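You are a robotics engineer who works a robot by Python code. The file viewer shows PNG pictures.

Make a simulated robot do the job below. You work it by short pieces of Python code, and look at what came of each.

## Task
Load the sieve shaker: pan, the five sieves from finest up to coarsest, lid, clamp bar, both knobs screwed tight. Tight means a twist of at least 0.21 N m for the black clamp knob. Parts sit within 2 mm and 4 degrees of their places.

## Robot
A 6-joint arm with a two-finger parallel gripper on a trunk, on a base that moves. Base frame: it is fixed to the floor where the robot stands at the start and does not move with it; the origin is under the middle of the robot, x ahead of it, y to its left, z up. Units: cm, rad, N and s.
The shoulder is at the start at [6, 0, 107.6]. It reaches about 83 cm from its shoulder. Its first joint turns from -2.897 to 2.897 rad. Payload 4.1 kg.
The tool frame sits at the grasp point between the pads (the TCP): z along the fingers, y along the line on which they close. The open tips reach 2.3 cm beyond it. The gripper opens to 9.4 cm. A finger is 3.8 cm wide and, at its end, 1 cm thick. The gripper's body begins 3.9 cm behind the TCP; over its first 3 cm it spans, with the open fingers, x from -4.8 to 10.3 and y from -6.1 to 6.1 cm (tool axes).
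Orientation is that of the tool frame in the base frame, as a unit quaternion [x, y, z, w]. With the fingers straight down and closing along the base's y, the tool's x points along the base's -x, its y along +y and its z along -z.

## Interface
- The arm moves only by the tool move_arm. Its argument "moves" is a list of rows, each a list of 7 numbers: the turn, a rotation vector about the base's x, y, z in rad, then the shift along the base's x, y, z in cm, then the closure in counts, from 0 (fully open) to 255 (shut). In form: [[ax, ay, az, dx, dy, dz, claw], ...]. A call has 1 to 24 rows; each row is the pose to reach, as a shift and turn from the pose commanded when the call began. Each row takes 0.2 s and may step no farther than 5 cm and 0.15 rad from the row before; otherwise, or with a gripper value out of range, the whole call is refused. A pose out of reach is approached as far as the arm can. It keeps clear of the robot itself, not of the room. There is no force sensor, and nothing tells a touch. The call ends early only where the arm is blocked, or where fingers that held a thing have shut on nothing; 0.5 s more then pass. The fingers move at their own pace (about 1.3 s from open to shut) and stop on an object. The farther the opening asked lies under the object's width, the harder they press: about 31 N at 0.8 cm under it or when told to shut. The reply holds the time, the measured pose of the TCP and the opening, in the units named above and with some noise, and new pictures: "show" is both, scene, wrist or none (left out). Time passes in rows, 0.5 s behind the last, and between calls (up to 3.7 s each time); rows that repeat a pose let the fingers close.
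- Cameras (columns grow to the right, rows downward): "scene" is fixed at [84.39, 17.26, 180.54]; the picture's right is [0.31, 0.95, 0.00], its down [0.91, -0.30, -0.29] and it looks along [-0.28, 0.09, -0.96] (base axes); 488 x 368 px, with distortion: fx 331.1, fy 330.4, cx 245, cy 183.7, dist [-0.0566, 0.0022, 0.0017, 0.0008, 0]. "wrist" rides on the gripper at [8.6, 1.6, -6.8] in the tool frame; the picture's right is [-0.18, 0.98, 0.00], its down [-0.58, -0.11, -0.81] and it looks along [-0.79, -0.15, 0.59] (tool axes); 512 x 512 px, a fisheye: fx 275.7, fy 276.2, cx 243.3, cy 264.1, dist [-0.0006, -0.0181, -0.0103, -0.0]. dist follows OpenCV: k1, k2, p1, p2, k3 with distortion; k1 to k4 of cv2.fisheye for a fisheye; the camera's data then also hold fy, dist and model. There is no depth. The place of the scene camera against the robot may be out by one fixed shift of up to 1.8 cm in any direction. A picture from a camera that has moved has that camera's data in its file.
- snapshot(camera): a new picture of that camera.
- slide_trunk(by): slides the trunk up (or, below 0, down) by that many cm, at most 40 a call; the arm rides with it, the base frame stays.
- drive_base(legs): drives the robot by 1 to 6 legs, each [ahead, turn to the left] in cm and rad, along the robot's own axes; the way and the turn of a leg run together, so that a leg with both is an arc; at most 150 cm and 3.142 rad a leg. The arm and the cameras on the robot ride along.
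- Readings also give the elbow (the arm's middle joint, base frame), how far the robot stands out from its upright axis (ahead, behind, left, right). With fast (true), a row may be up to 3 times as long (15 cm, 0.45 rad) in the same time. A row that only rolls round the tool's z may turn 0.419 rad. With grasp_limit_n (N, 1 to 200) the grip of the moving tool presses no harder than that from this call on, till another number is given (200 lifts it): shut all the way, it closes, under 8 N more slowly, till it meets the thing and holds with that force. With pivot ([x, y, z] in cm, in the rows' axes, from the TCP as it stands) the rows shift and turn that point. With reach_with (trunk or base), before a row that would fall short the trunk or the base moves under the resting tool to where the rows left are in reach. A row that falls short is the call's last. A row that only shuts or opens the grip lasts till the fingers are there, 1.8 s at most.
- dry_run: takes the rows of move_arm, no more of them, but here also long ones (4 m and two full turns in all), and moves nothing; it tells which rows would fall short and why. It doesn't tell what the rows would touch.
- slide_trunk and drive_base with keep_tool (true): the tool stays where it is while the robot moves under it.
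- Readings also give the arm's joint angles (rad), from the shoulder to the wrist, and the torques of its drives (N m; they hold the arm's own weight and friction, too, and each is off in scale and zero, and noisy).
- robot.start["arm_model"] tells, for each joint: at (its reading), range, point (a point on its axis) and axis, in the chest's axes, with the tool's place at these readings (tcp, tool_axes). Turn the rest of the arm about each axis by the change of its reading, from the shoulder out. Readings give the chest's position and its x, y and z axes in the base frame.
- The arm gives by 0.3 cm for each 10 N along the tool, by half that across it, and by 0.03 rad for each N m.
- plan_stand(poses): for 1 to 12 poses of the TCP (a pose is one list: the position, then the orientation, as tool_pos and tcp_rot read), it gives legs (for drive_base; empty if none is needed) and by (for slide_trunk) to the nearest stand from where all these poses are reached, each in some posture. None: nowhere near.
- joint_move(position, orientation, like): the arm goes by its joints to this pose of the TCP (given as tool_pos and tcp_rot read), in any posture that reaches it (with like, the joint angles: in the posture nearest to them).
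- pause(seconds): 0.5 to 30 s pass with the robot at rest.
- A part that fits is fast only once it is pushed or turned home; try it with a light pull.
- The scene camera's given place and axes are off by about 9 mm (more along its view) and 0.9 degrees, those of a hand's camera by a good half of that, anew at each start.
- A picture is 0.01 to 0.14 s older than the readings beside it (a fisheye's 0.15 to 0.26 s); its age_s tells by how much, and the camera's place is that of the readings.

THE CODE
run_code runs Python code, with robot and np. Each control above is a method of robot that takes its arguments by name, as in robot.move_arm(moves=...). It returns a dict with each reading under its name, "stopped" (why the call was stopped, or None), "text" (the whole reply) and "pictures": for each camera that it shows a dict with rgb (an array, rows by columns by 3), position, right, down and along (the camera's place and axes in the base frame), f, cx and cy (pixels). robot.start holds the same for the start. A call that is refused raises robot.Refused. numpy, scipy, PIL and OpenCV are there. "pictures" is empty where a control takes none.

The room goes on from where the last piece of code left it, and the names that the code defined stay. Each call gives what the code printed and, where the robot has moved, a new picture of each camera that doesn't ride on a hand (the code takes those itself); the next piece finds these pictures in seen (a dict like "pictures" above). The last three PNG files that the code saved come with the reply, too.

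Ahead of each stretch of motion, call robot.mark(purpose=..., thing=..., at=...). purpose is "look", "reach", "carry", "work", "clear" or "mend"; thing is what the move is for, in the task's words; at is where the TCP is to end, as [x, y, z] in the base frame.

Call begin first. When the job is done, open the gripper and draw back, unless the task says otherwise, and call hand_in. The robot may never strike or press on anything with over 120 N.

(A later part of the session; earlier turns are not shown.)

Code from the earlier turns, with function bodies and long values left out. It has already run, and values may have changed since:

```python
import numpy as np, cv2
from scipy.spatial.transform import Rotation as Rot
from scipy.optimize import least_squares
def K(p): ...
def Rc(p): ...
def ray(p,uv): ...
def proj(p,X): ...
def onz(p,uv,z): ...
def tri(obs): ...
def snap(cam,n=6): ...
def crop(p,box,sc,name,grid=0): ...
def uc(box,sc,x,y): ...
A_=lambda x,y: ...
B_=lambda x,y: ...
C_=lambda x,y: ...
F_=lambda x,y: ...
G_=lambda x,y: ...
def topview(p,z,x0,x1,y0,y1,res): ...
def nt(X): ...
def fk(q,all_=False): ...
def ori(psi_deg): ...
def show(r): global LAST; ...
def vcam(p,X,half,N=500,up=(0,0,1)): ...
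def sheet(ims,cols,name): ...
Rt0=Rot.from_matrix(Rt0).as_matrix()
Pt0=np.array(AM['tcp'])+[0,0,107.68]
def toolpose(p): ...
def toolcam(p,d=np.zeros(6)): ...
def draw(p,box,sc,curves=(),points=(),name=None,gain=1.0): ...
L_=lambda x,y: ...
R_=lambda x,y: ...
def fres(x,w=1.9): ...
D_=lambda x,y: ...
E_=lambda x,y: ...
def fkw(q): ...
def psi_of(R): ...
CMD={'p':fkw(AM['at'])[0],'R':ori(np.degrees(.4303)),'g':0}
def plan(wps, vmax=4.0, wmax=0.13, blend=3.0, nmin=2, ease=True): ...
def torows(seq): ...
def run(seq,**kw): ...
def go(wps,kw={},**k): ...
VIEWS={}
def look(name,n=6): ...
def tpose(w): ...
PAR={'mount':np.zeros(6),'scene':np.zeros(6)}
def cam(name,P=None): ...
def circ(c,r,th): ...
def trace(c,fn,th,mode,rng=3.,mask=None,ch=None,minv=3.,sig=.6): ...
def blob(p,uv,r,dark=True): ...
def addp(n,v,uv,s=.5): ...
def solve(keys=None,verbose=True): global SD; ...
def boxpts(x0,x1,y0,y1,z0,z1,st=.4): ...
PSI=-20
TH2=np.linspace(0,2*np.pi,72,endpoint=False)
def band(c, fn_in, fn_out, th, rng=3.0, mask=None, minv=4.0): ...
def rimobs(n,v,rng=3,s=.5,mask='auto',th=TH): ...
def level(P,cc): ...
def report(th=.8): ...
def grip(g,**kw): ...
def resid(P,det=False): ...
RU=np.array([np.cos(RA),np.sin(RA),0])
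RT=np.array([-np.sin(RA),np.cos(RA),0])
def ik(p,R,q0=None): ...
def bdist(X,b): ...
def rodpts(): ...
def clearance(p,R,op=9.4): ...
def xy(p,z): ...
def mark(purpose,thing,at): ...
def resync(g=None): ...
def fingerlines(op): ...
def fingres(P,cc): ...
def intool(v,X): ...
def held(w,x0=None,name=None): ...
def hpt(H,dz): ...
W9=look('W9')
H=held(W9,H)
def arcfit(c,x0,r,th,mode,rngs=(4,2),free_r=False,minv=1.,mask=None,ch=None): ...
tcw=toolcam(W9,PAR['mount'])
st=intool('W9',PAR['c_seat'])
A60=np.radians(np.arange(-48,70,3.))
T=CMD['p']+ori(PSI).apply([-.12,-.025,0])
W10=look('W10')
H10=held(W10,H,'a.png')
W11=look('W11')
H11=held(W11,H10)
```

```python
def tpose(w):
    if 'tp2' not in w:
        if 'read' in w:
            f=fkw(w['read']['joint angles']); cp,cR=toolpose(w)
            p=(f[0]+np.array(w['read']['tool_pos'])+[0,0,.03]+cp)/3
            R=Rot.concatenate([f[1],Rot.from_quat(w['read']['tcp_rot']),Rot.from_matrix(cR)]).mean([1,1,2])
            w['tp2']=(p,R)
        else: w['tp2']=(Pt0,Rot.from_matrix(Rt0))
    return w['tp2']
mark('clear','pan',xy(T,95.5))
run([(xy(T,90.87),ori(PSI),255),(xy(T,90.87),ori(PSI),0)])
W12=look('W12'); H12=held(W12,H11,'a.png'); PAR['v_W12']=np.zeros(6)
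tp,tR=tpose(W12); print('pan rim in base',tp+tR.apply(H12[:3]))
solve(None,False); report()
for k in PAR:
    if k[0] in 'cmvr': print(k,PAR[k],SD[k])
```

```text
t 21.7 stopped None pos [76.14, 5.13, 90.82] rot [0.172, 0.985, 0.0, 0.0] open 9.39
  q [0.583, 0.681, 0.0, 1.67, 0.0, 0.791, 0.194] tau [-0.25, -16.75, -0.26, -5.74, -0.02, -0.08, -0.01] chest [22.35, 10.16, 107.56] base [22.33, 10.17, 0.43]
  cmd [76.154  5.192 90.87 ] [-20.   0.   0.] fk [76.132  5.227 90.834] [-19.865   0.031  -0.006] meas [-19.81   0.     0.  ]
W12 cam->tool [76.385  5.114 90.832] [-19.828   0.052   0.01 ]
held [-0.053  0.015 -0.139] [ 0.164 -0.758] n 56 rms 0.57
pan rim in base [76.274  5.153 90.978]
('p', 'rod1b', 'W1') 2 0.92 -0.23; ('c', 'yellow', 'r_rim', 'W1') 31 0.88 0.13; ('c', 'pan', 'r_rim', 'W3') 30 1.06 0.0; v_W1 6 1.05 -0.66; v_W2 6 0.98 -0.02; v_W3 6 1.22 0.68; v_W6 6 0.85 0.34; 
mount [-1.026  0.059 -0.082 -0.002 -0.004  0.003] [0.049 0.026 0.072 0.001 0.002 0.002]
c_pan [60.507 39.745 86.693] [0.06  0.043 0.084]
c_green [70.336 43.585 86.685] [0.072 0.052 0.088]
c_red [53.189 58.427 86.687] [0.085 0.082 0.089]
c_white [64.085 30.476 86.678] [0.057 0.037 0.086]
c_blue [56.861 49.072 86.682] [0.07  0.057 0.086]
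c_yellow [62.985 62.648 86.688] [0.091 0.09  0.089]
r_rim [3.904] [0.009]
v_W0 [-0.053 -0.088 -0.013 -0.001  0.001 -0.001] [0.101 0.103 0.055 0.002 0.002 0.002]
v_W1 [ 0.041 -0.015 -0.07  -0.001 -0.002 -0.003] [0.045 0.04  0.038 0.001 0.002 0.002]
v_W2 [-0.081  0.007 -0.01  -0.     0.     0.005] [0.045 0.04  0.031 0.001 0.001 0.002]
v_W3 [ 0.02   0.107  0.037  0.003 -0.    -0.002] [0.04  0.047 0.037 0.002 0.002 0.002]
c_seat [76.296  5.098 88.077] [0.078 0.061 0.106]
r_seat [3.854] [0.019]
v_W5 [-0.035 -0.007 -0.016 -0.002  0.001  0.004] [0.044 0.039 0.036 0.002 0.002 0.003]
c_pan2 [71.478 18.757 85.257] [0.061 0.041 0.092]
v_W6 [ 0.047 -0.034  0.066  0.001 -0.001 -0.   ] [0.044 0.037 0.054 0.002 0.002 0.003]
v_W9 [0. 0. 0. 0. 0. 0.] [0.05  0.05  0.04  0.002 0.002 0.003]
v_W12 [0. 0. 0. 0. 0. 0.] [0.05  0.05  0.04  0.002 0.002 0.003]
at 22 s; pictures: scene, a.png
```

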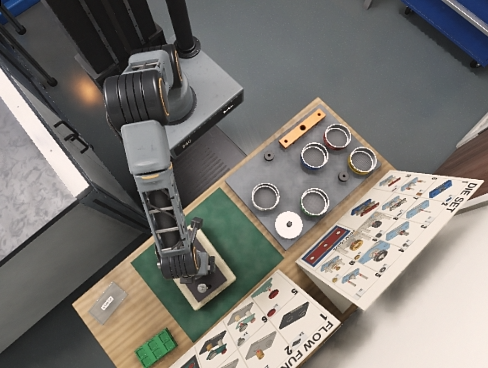

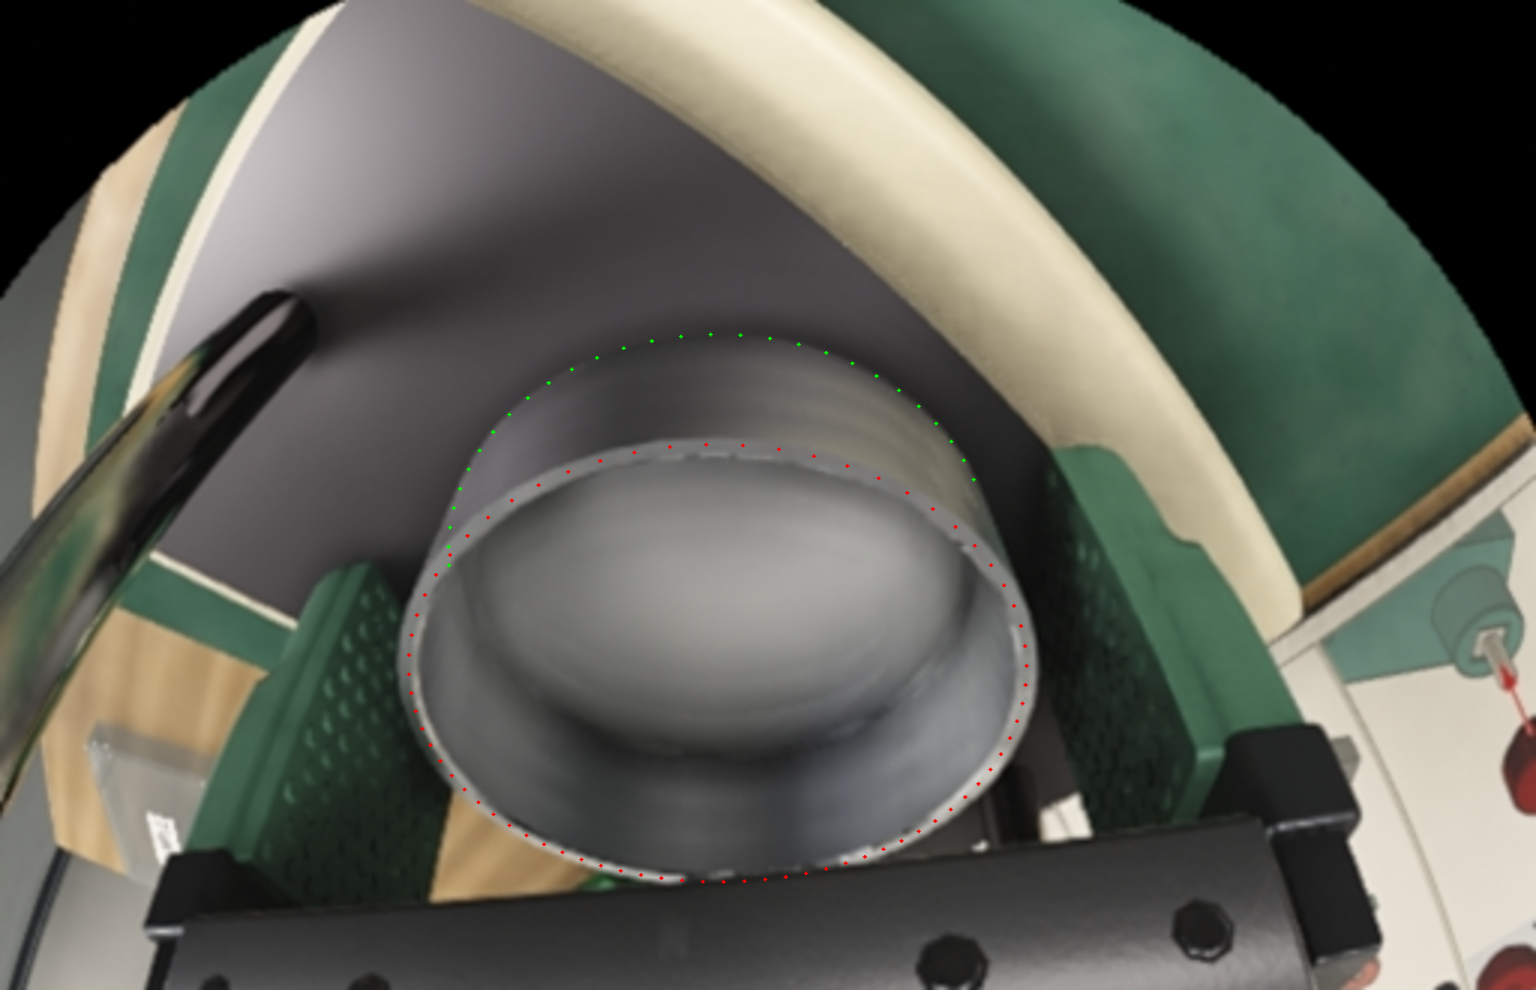

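```python
ims=[]
for v,b,sc in [('W5',(130,150,200,220),10),('W5',(200,160,270,230),10)]:
    c=cam(v); ims+=[draw(c,b,sc,gain=1.8),draw(c,b,sc,[(proj(c,circ(PAR['c_seat']-[0,0,d],r,TH2)),col) for d,r,col in[(0,3.92,(255,0,0)),(.4,3.79,(0,255,0)),(.7,3.79,(0,255,255))]],gain=1.8)]
sheet(ims,2,'a.png')
```

```text
at 22 s; pictures: a.png
```

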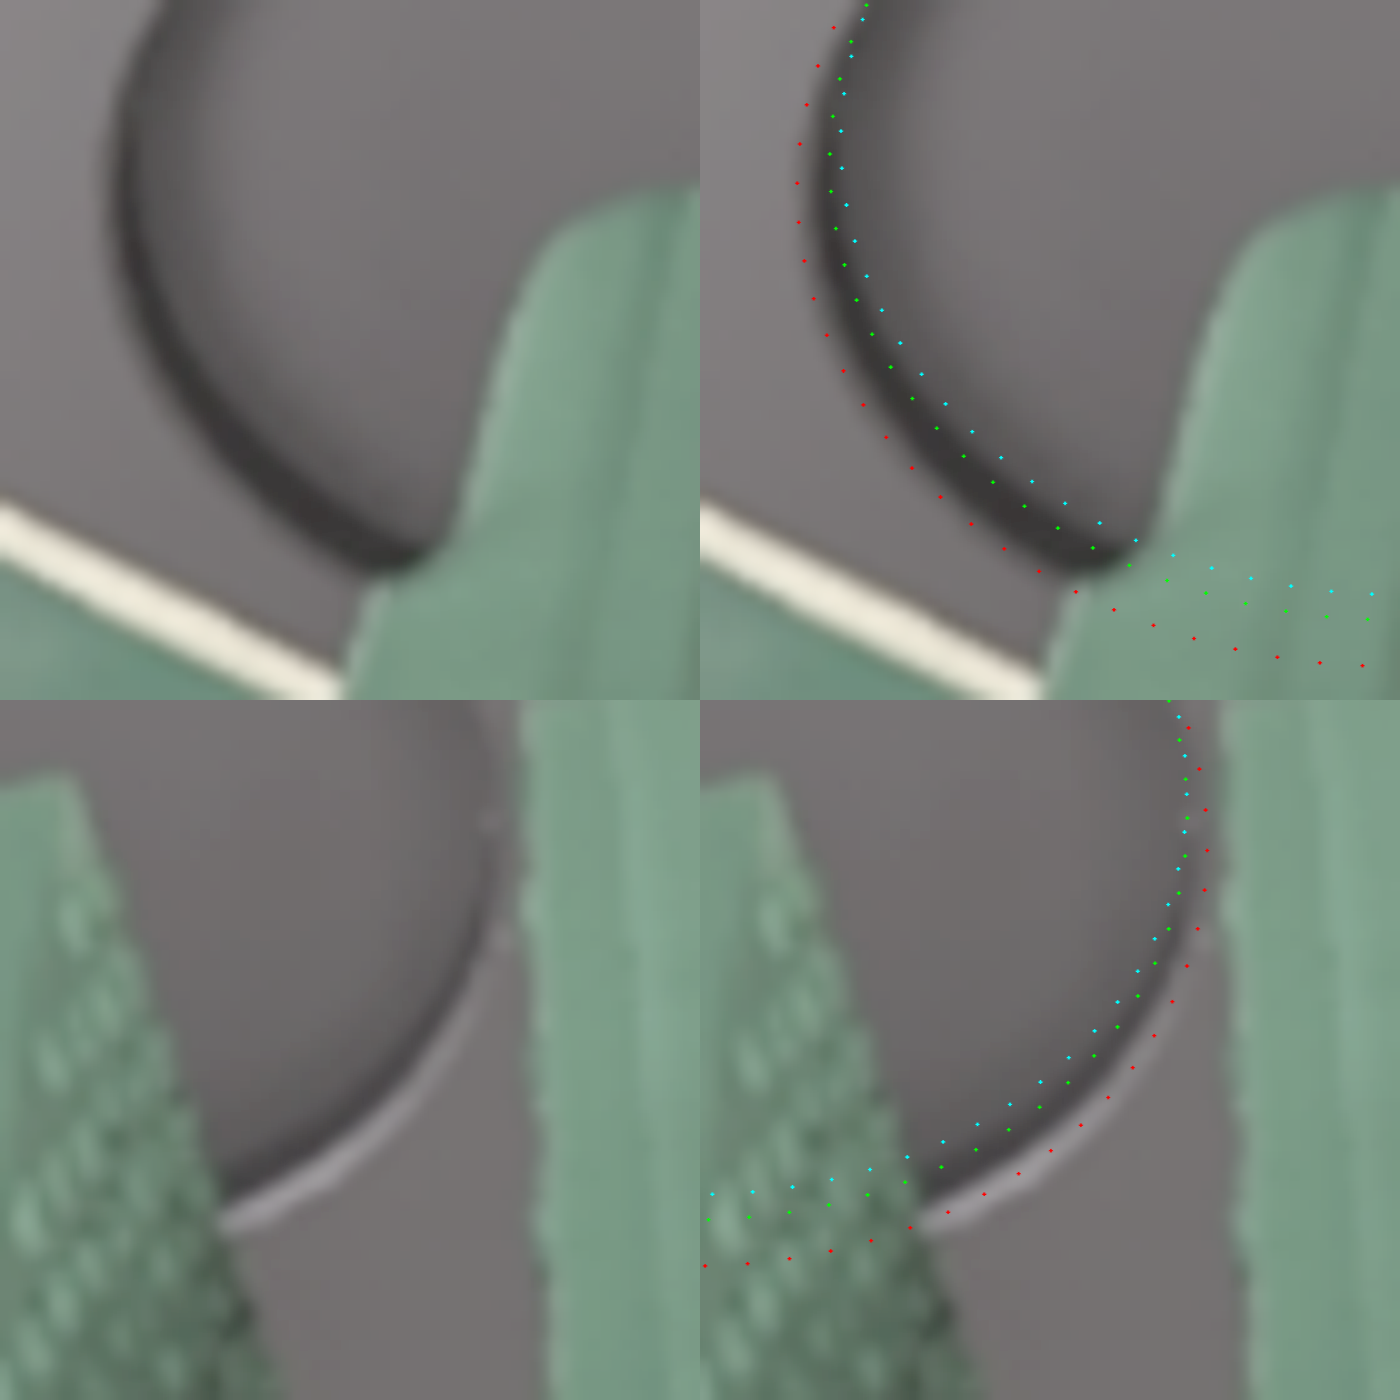

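```python
SEAT=np.array([76.28,5.14,88.08]); TOP=np.array([76.274,5.153,90.98])
def fetch(n,label,psi=PSI,zt=None):
    c=PAR['c_'+n]; z0=CMD['p'][2]+4.2; mark('reach',label,c)
    go([(xy(CMD['p'],z0),ori(PSI),0),(xy(SEAT+9*RT+.5*RU,z0+.5),ori(PSI),0),(xy(c,93.5),ori(psi),0),(xy(c,c[2]+.13),ori(psi),0)],vmax=3.4,blend=1.8)
    w=look('pre_'+n); h=held(w,None,'a.png'); tp,tR=tpose(w); print('rim in base',tp+tR.apply(h[:3]))
    return h
H=fetch('green','63 µm sieve')
```

```text
t 25.6 stopped None pos [70.36, 43.59, 86.79] rot [0.172, 0.985, -0.001, 0.0] open 9.39
  q [-0.197, 0.857, 0.0, 1.487, 0.0, 0.799, 0.974] tau [-0.16, -18.58, -0.43, -5.41, -0.01, -0.21, -0.05] chest [22.34, 10.17, 107.57] base [22.33, 10.17, 0.43]
  cmd [70.336 43.585 86.815] [-20.   0.   0.] fk [70.33  43.536 86.747] [-19.865   0.05   -0.074] meas [-19.81   -0.02   -0.113]
pre_green cam->tool [70.474 43.411 86.777] [-19.772   0.018   0.018]
held [ 0.097 -0.027  0.095] [ 0.24  -0.096] n 59 rms 0.73
rim in base [70.288 43.52  86.686]
at 26 s; pictures: scene, a.png
```

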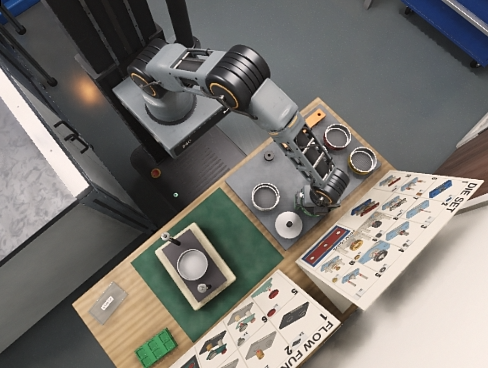

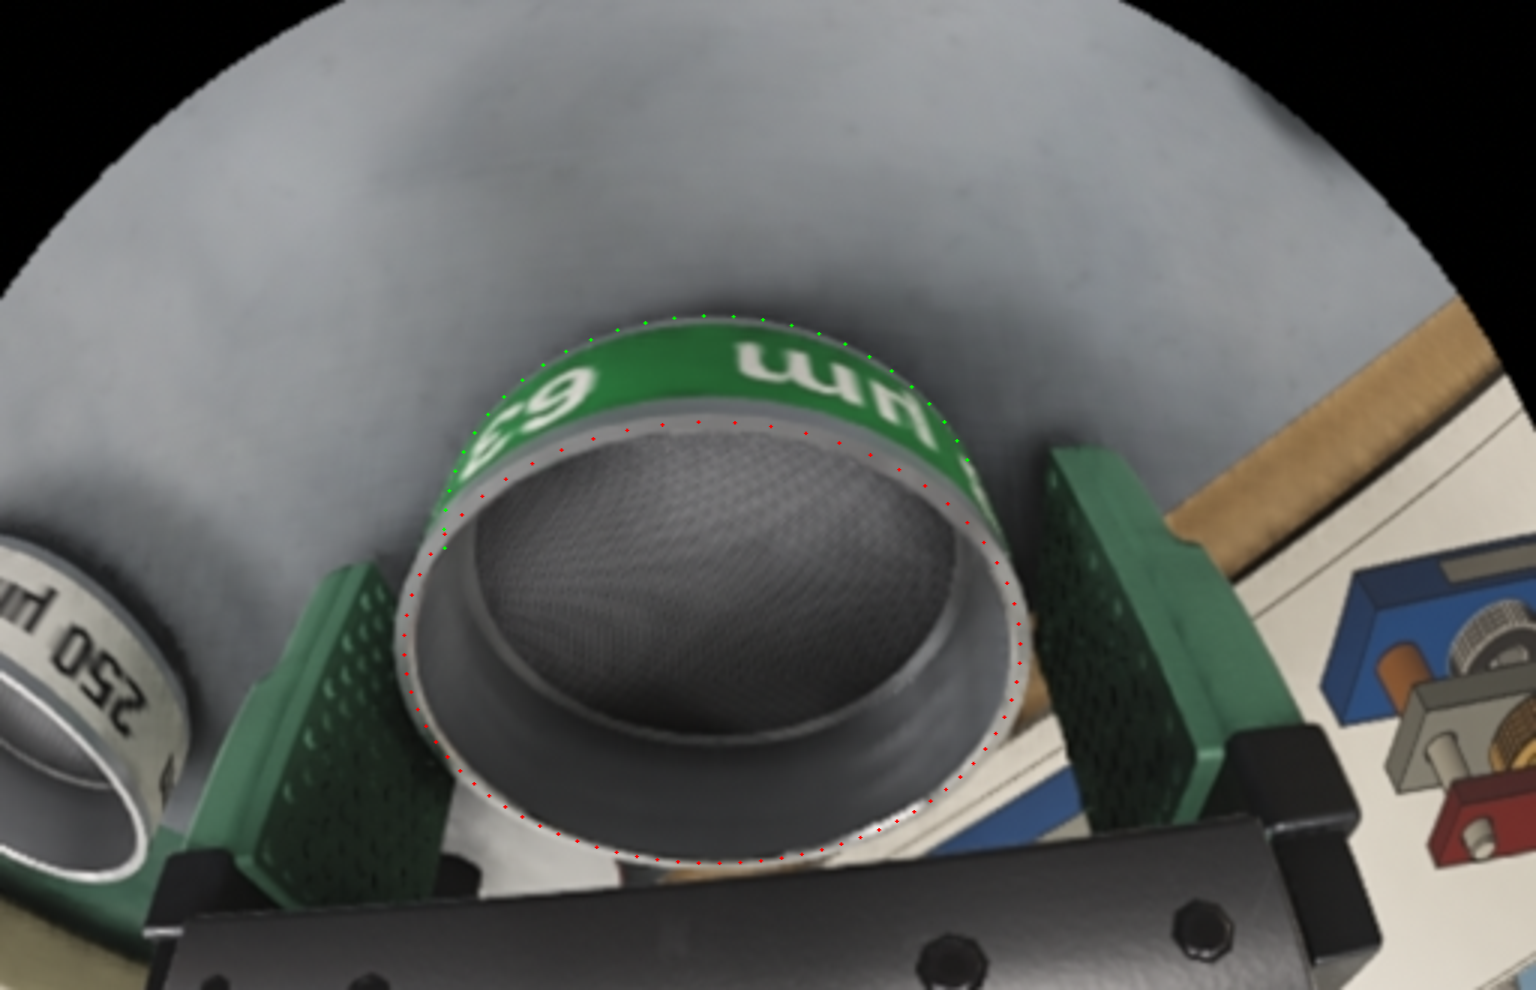

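```python
grip(255); w=look('g_green',3); H=held(w,H,'a.png')
```

```text
t 26.8 stopped None pos [70.35, 43.59, 86.79] rot [0.172, 0.985, 0.0, 0.0] open 7.91
  q [-0.197, 0.855, 0.0, 1.489, 0.0, 0.796, 0.974] tau [-0.5, -18.06, -0.43, -5.7, 0.02, -0.06, -0.05] chest [22.35, 10.17, 107.56] base [22.33, 10.17, 0.43]
  cmd [70.336 43.585 86.815] [-20.   0.   0.] fk [70.344 43.547 86.799] [-19.865  -0.047   0.068] meas [-19.81   0.     0.  ]
g_green cam->tool [70.461 43.41  86.778] [-19.77   -0.009   0.111]
held [ 0.001 -0.035  0.103] [ 0.295 -0.111] n 57 rms 0.78
at 27 s; pictures: scene, a.png
```

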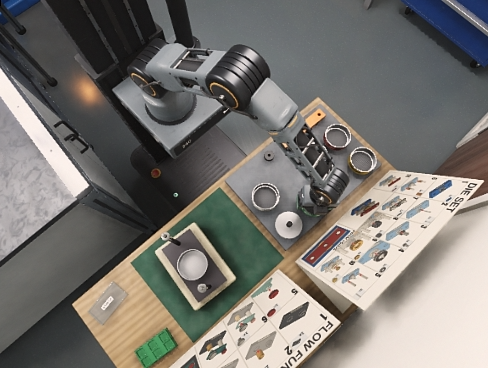

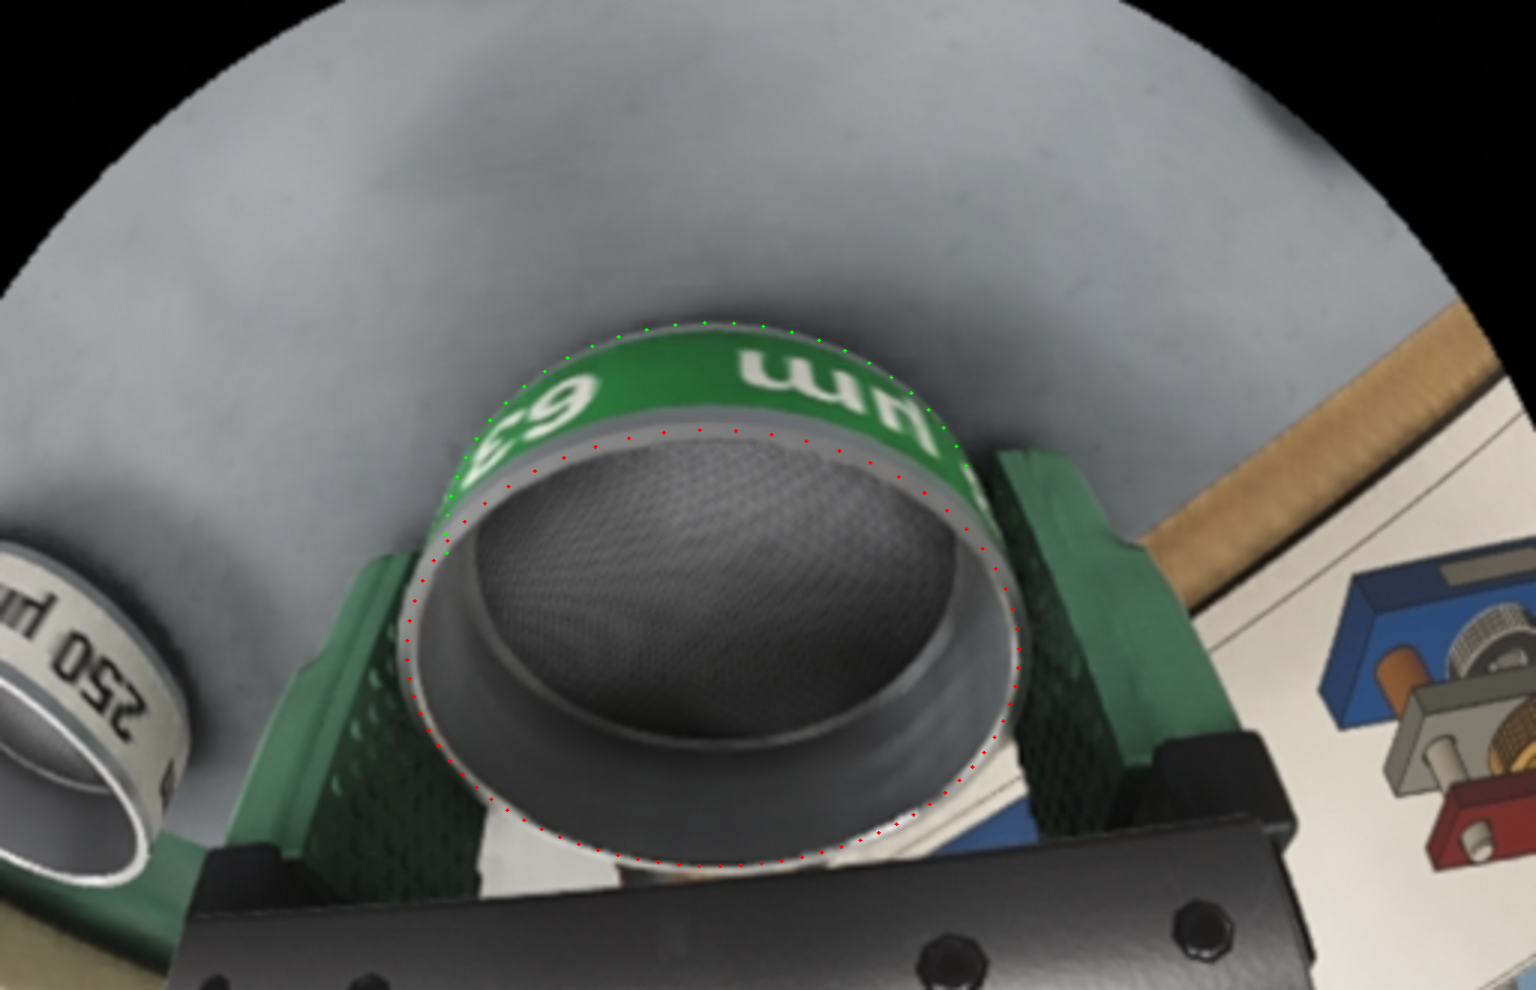

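```python
T=TOP-ori(PSI).apply(hpt(H,2.6)); print(T)
mark('carry','63 µm sieve',T)
go([(CMD['p']+[0,0,1.5],ori(PSI),255)],vmax=1.0)
w=look('l_green',3); H2=held(w,H)
assert np.abs(H2[:3]-H[:3]).max()<.06
def bring(n,T,vmax=2.8):
    zh=T[2]+2.6
    go([(xy(CMD['p'],93.0),CMD['R'],255),(xy(T+9*RT+.6*RU,zh+.6),ori(PSI),255),(xy(T,zh),ori(PSI),255)],vmax=vmax,blend=2.0)
    return look('over_'+n)
def offset(w,H,name='a.png',pitch=2.6):
    H=held(w,H); c=toolcam(w,PAR['mount']); tp,tR=tpose(w); st=tR.inv().apply(TOP-tp); print('target by map',st)
    r=PAR['r_rim'][0]; x=st.copy(); th=np.radians(np.arange(-39,60,3.))
    for rng in(5,2):
        a=band(c,lambda t:circ(x,r-.11,t),lambda t:circ(x,r+.11,t),th,rng,minv=1.5)
        s=least_squares(lambda y:((proj(c,circ([y[0],y[1],st[2]],r,a[:,0]))-a[:,1:3])*a[:,3:5]).sum(1)/.3,x[:2],loss='soft_l1'); x[:2]=s.x
    print('target band',x,len(a),np.sqrt(np.mean(s.fun**2))*.3)
    o=arcfit(c,x,4.02,th,'abs',rngs=(1.6,1.2))
    b=arcfit(c,hpt(H,pitch),4.02,np.radians(np.arange(-45,66,3.)),'abs',rngs=(1.6,1.2))
    draw(c,(120,60,360,220),6,[(proj(c,circ(x,r,th)),(255,0,0)),(proj(c,circ(o[:3],4.02,th)),(255,255,0)),(proj(c,circ(b[:3],4.02,th)),(0,255,0))],name=name)
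    print('held shoulder by rim',hpt(H,pitch),'diff band',x-b[:3],'diff outer',o[:3]-b[:3])
    return H,x,o[:3],b[:3]
w=bring('green',T); H,x,o,b=offset(w,H)
```

```text
[76.287  5.199 93.683]
t 27.9 stopped None pos [70.43, 43.37, 88.25] rot [0.172, 0.985, 0.0, 0.0] open 7.91
  q [-0.197, 0.824, 0.0, 1.496, 0.0, 0.822, 0.974] tau [-0.59, -18.3, 0.01, -6.53, 0.0, 0.0, -0.06] chest [22.35, 10.17, 107.56] base [22.33, 10.17, 0.43]
  cmd [70.336 43.585 88.315] [-20.   0.   0.] fk [70.261 43.486 88.239] [-19.865   0.017  -0.026] meas [-19.81   0.     0.  ]
l_green cam->tool [70.388 43.518 88.326] [-19.636   0.111  -0.114]
held [ 0.004 -0.028  0.078] [ 0.076 -0.428] n 57 rms 0.7
t 31.9 stopped None pos [76.2, 5.16, 96.32] rot [0.172, 0.985, 0.0, 0.0] open 7.91
  q [0.583, 0.583, 0.0, 1.648, 0.0, 0.911, 0.192] tau [-0.11, -15.59, -0.55, -6.56, -0.14, -0.17, -0.05] chest [22.35, 10.15, 107.56] base [22.33, 10.17, 0.43]
  cmd [76.287  5.199 96.283] [-20.   0.   0.] fk [76.212  5.214 96.25 ] [-19.751   0.031  -0.007] meas [-19.81   0.     0.  ]
over_green cam->tool [76.422  5.077 96.251] [-19.71    0.063  -0.011]
held [-0.01  -0.028  0.071] [-0.037 -0.749] n 57 rms 0.75
target by map [0.001 0.002 5.303]
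target band [ 0.057 -0.092  5.303] 33 0.13381161543866138
  arc [ 0.04  -0.092  5.303  4.02 ] n 33 / 33 rms 0.13
  arc [ 0.001 -0.002  2.671  4.02 ] n 27 / 37 rms 0.22
held shoulder by rim [-0.044 -0.026  2.671] diff band [ 0.056 -0.09   2.633] diff outer [ 0.038 -0.09   2.633]
at 32 s; pictures: scene, a.png
```

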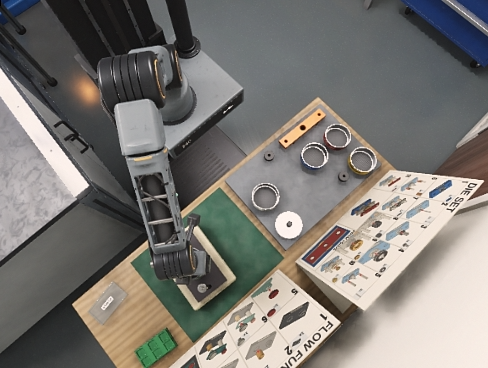

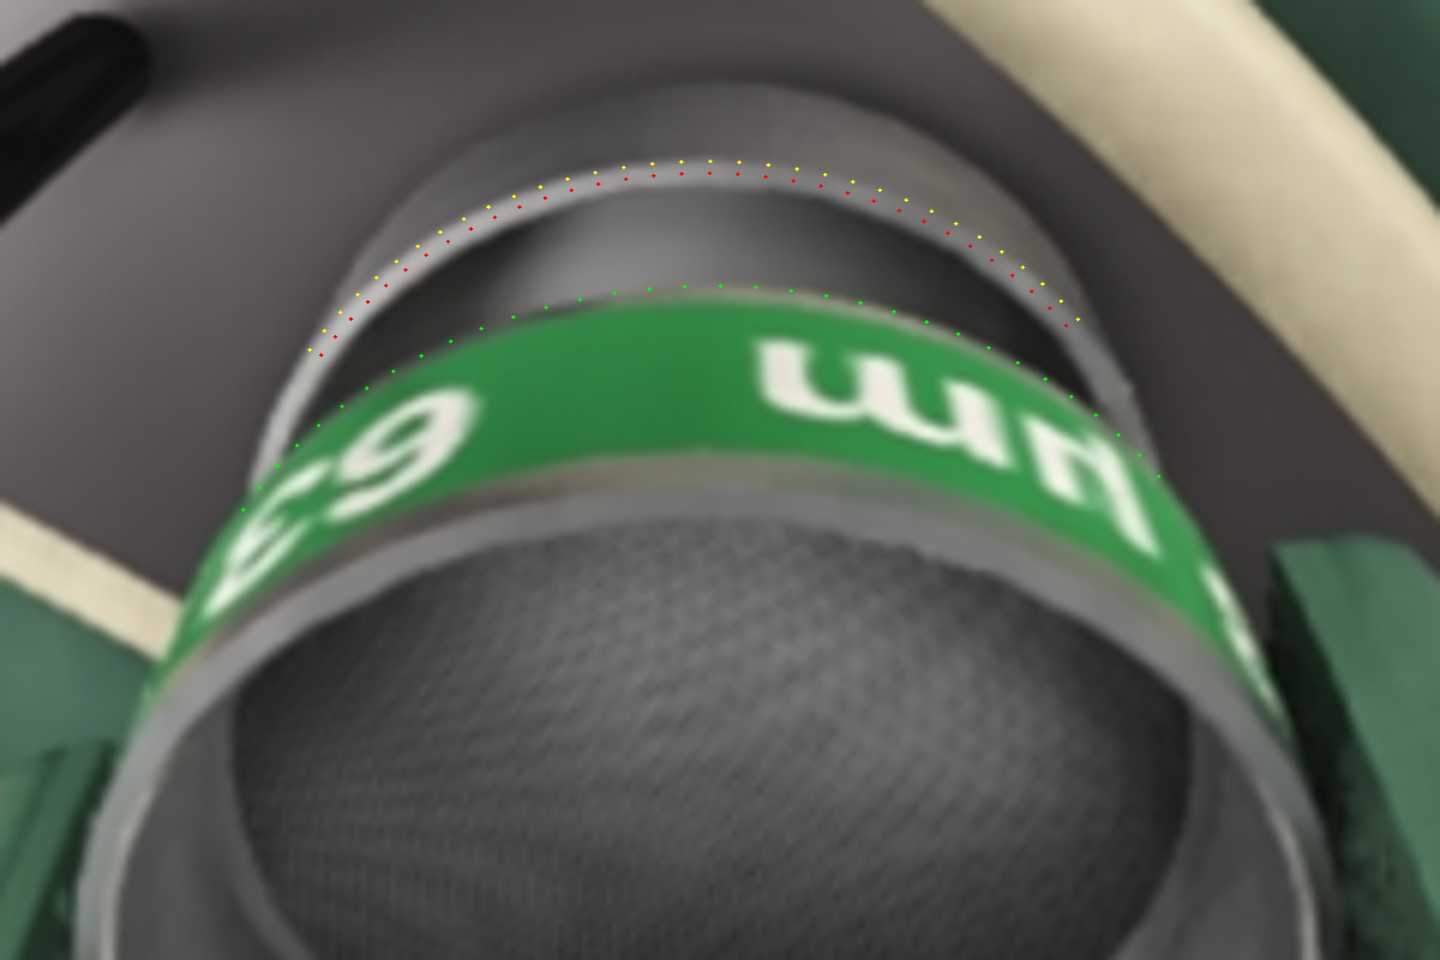

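```python
def setdown(n,H,d,press=.33):
    T=CMD['p']+ori(PSI).apply([d[0],d[1],0]); z=CMD['p'][2]-d[2]; print('expected z',z)
    go([(xy(T,z+1.3),ori(PSI),255),(xy(T,z-press),ori(PSI),255)],vmax=.65,blend=.4)
    w=look('set_'+n); h=held(w,H,'a.png'); tp,tR=tpose(w); print('tool',tp,'rim in base',tp+tR.apply(h[:3]),'pitch',(tp+tR.apply(h[:3]))[2]-TOP[2])
    return h
H=setdown('green',H,[.05,-.075,2.633])
```

```text
expected z 93.64985916336178
t 33.6 stopped None pos [76.18, 5.08, 93.51] rot [0.172, 0.985, -0.001, 0.0] open 7.91
  q [0.583, 0.632, 0.0, 1.66, -0.002, 0.852, 0.194] tau [-0.37, -13.49, -0.19, -4.89, 0.14, -0.4, -0.12] chest [22.32, 10.17, 107.58] base [22.33, 10.17, 0.432]
  cmd [76.214  5.146 93.32 ] [-20.   0.   0.] fk [76.188  5.191 93.507] [-19.79    0.127  -0.113] meas [-19.81   -0.02   -0.113]
set_green cam->tool [76.36   5.039 93.539] [-19.772   0.092  -0.114]
held [ 0.015 -0.021  0.062] [ 0.133 -0.803] n 49 rms 0.76
tool [76.243  5.103 93.529] rim in base [76.221  5.088 93.466] pitch 2.4864074681938746
at 34 s; pictures: scene, a.png
```

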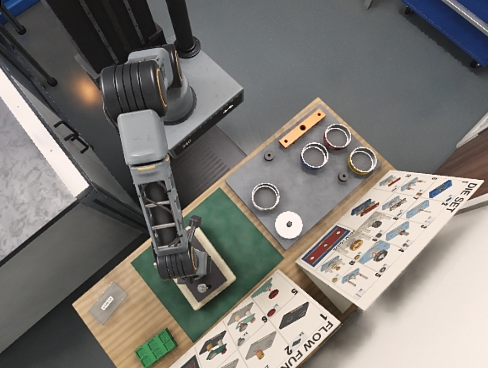

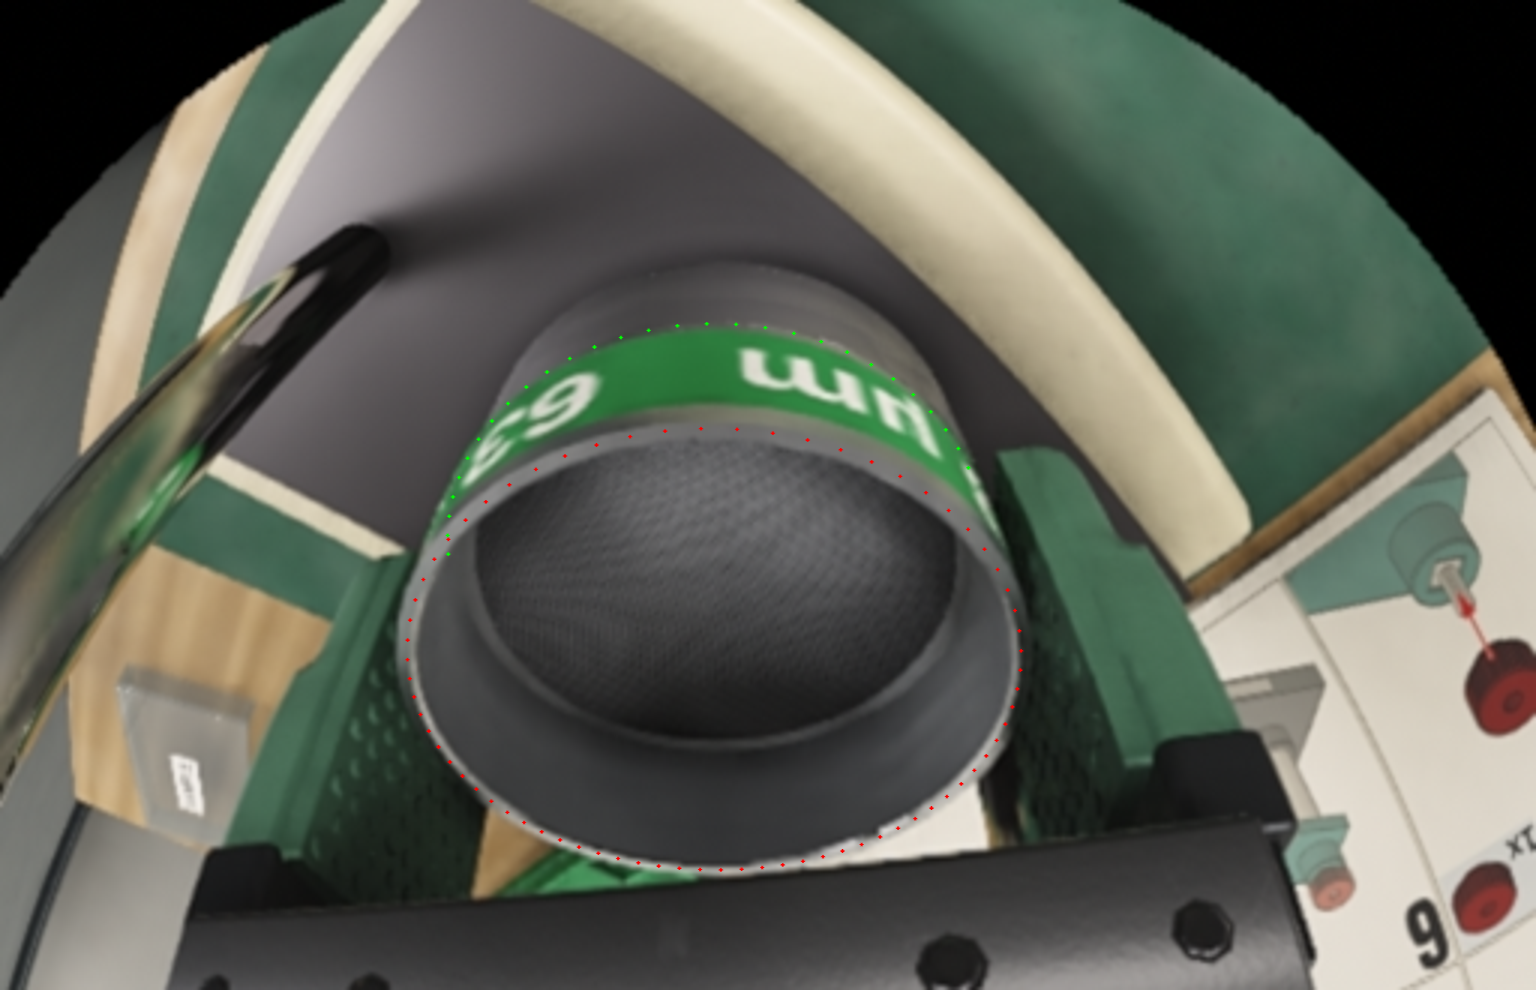

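```python
STACK=[TOP.copy()]
def release(n,label,H):
    global TOP
    z=tpose(VIEWS['set_'+n])[0][2]; T=xy(CMD['p'],z); mark('clear',label,T+[0,0,4.2])
    run([(T,ori(PSI),255),(T,ori(PSI),0)])
    w=look('rel_'+n); h=held(w,H,'b.png'); tp,tR=tpose(w); new=tp+tR.apply(h[:3]); print('TOP',new,'pitch',new[2]-TOP[2])
    assert LAST['opening']>9.2 and abs(new[2]-TOP[2]-2.5)<.2 and abs(np.degrees(h[4])+.5)<1.5
    TOP=new; STACK.append(TOP.copy())
release('green','63 µm sieve',H)
H=fetch('red','125 µm sieve')
```

```text
t 34.5 stopped None pos [76.18, 5.07, 93.49] rot [0.172, 0.985, -0.001, 0.0] open 9.39
  q [0.583, 0.63, 0.0, 1.66, -0.002, 0.85, 0.194] tau [-0.49, -16.53, -0.2, -5.64, -0.04, -0.1, -0.08] chest [22.35, 10.16, 107.56] base [22.33, 10.17, 0.43]
  cmd [76.214  5.146 93.529] [-20.   0.   0.] fk [76.251  5.182 93.605] [-19.79   -0.098  -0.069] meas [-19.81   -0.02   -0.113]
rel_green cam->tool [76.358  5.027 93.517] [-19.783   0.105  -0.119]
held [0.027 0.003 0.017] [ 0.237 -0.564] n 50 rms 0.66
TOP [76.239  5.105 93.53 ] pitch 2.5501906223532416
t 39.5 stopped None pos [53.07, 58.61, 86.75] rot [0.172, 0.985, -0.001, 0.0] open 9.39
  q [-0.635, 0.853, 0.0, 1.496, 0.0, 0.796, 1.412] tau [-0.83, -18.65, -0.15, -5.47, 0.05, -0.19, -0.07] chest [22.35, 10.19, 107.57] base [22.33, 10.17, 0.43]
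  cmd [53.189 58.427 86.817] [-20.   0.   0.] fk [53.123 58.497 86.718] [-19.865   0.032  -0.201] meas [-19.81   -0.02   -0.113]
pre_red cam->tool [53.229 58.344 86.699] [-19.732   0.179  -0.234]
held [-0.115 -0.157  0.234] [-0.068 -0.249] n 61 rms 0.59
rim in base [53.195 58.296 86.499]
at 39 s; pictures: scene, b.png, a.png
```

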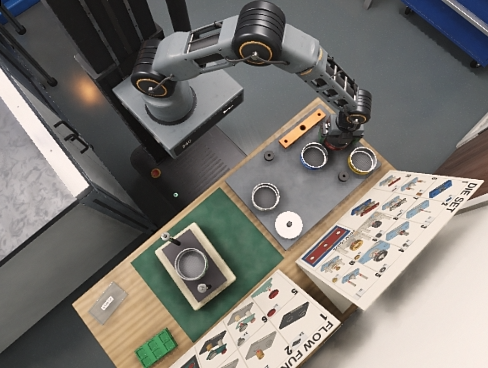

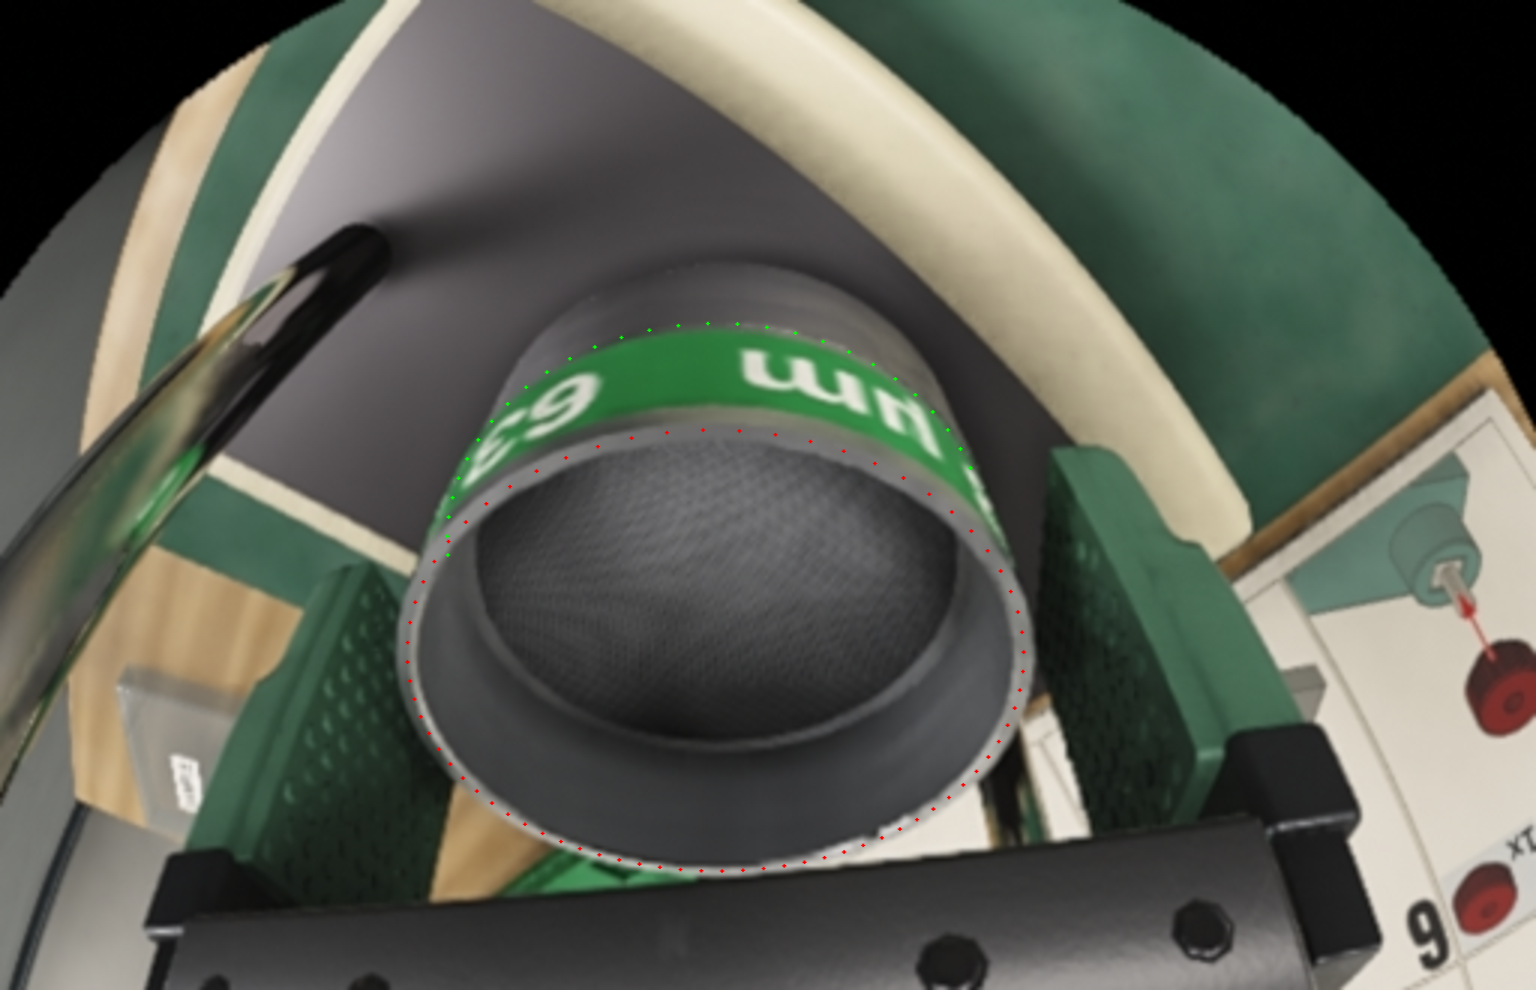

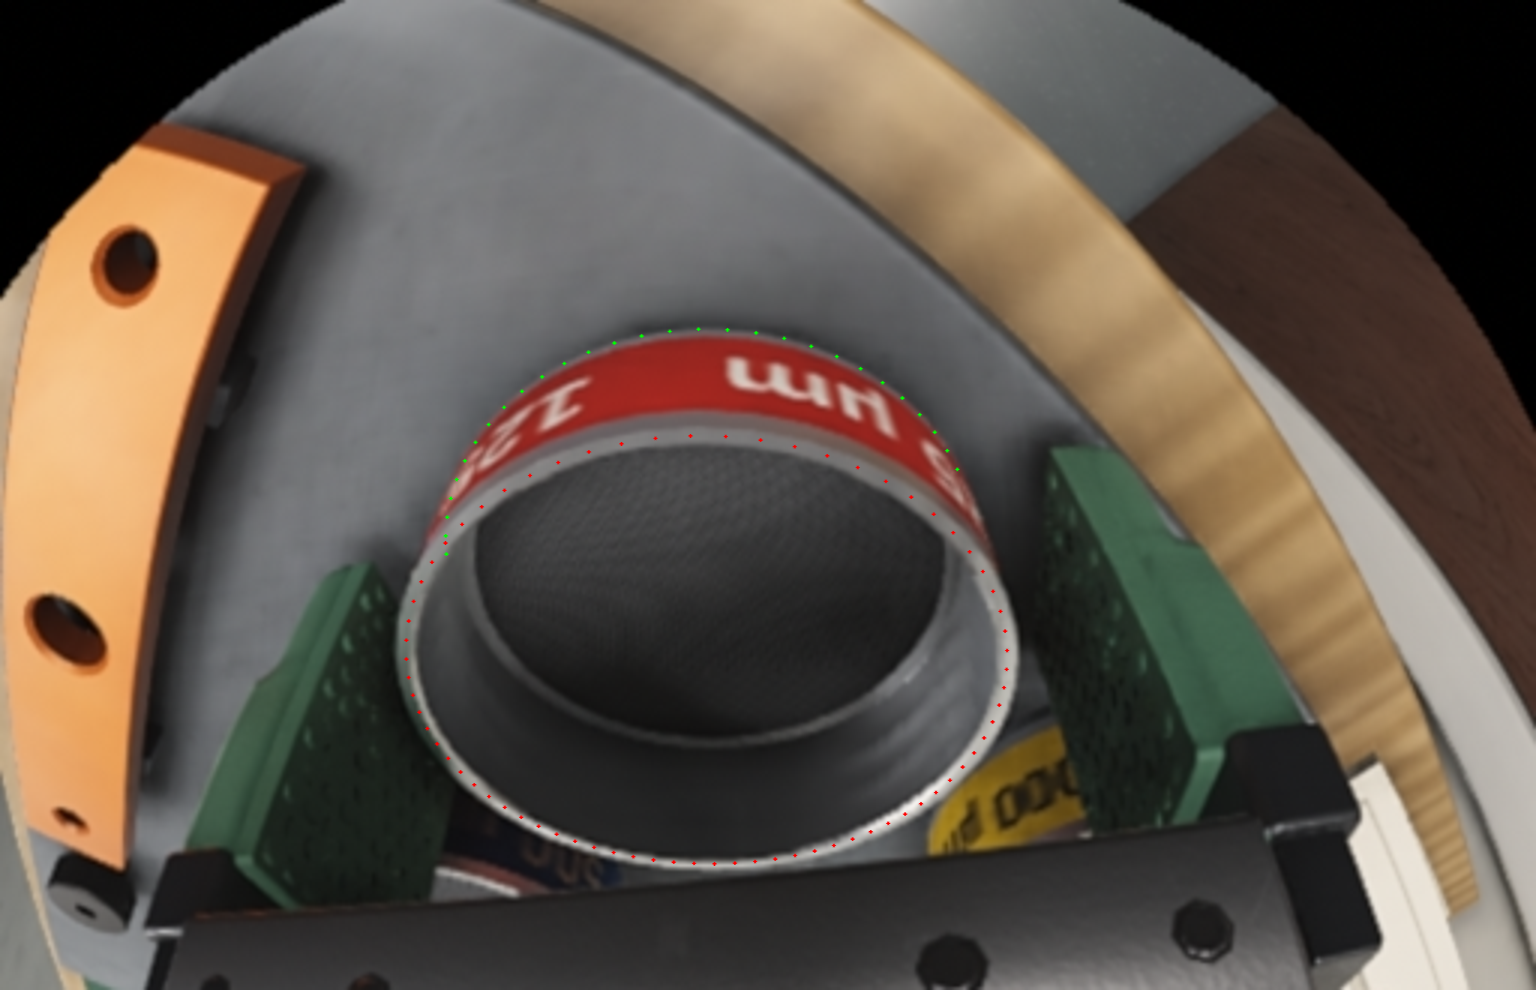

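```python
def take(n,label,H):
    global T
    seq=[]
    if H[2]>.13 or abs(H[1])>.25:
        seq=[(CMD['p']+CMD['R'].apply([H[0],H[1],H[2]-.04]),CMD['R'],0)]
    p=seq[0][0] if seq else CMD['p'].copy()
    run(seq+[(p,CMD['R'],255)]); w=look('g_'+n,3); h=held(w,[H[0],0,.05,0,0])
    assert 7.7<LAST['opening']<8.05 and -.15<h[2]<.22
    T=TOP-ori(PSI).apply(hpt(h,2.52))+[-.02,-.02,0]; mark('carry',label,T)
    w=bring(n,T); return offset(w,h,pitch=2.52)
H,x,o,b=take('red','125 µm sieve',H)
```

```text
t 40.8 stopped None pos [53.14, 58.3, 86.5] rot [0.172, 0.985, 0.0, 0.0] open 7.92
  q [-0.632, 0.852, 0.0, 1.504, 0.0, 0.784, 1.407] tau [-0.37, -17.76, 0.0, -5.76, 0.09, 0.02, -0.08] chest [22.34, 10.17, 107.56] base [22.33, 10.17, 0.43]
  cmd [53.243 58.24  86.624] [-20.   0.   0.] fk [53.223 58.353 86.558] [-19.751  -0.014   0.082] meas [-19.81   0.     0.  ]
g_red cam->tool [53.406 58.144 86.616] [-19.847   0.069   0.116]
held [ 0.057 -0.031 -0.184] [ 0.042 -0.371] n 54 rms 0.75
Traceback (most recent call last):
  File "code35", line 12, in <module>
    H,x,o,b=take('red','125 µm sieve',H)
            ~~~~^^^^^^^^^^^^^^^^^^^^^^^^
  File "code35", line 9, in take
    assert 7.7<LAST['opening']<8.05 and -.15<h[2]<.22
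           ^^^^^^^^^^^^^^^^^^^^^^^^^^^^^^^^^^^^^^^^^^
AssertionError
at 41 s; pictures: scene
```

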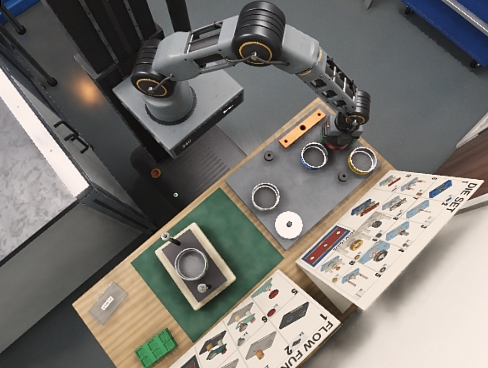

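```python
def go(wps,kw={},settle=True,**k):
    s=plan(wps,**k)
    if settle: s=s+[s[-1]]
    return run(s,**kw)
w=look('g_red',3); H=held(w,[0,0,-.1,0,0])
T=TOP-ori(PSI).apply(hpt(H,2.52))+[-.02,-.02,0]; mark('carry','125 µm sieve',T)
def bring(n,T,vmax=3.3):
    zh=T[2]+2.6
    wps=[(xy(CMD['p'],93.0),CMD['R'],255),(xy(T+9*RT+.6*RU,zh+.6),ori(PSI),255),(xy(T,zh),ori(PSI),255)]
    while len(plan(wps,vmax=vmax,blend=2.0))>23: vmax+=.1
    go(wps,vmax=vmax,blend=2.0)
    return look('over_'+n)
w=bring('red',T); H,x,o,b=offset(w,H,pitch=2.52)
```

```text
g_red cam->tool [53.406 58.144 86.616] [-19.847   0.069   0.116]
held [ 0.057 -0.03  -0.184] [ 0.044 -0.376] n 54 rms 0.75
t 45.6 stopped None pos [76.25, 5.08, 98.35] rot [0.172, 0.985, 0.0, 0.0] open 7.92
  q [0.585, 0.546, 0.0, 1.635, 0.0, 0.96, 0.192] tau [-0.6, -16.2, 0.04, -6.29, -0.13, -0.19, 0.01] chest [22.36, 10.15, 107.56] base [22.33, 10.17, 0.43]
  cmd [76.268  5.101 98.466] [-20.   0.   0.] fk [76.165  5.122 98.444] [-19.866  -0.026   0.003] meas [-19.81   0.     0.  ]
over_red cam->tool [76.301  5.041 98.396] [-19.75    0.151   0.04 ]
held [ 0.042 -0.027 -0.179] [-0.091 -0.463] n 54 rms 0.63
target by map [0.002 0.02  4.876]
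target band [-0.061  0.036  4.876] 31 0.3572044797749193
  arc [-0.061  0.074  4.876  4.02 ] n 29 / 33 rms 0.61
  arc [0.075 0.004 2.341 4.02 ] n 34 / 37 rms 0.26
held shoulder by rim [ 0.021 -0.023  2.341] diff band [-0.137  0.032  2.535] diff outer [-0.137  0.069  2.535]
at 46 s; pictures: scene, a.png
```

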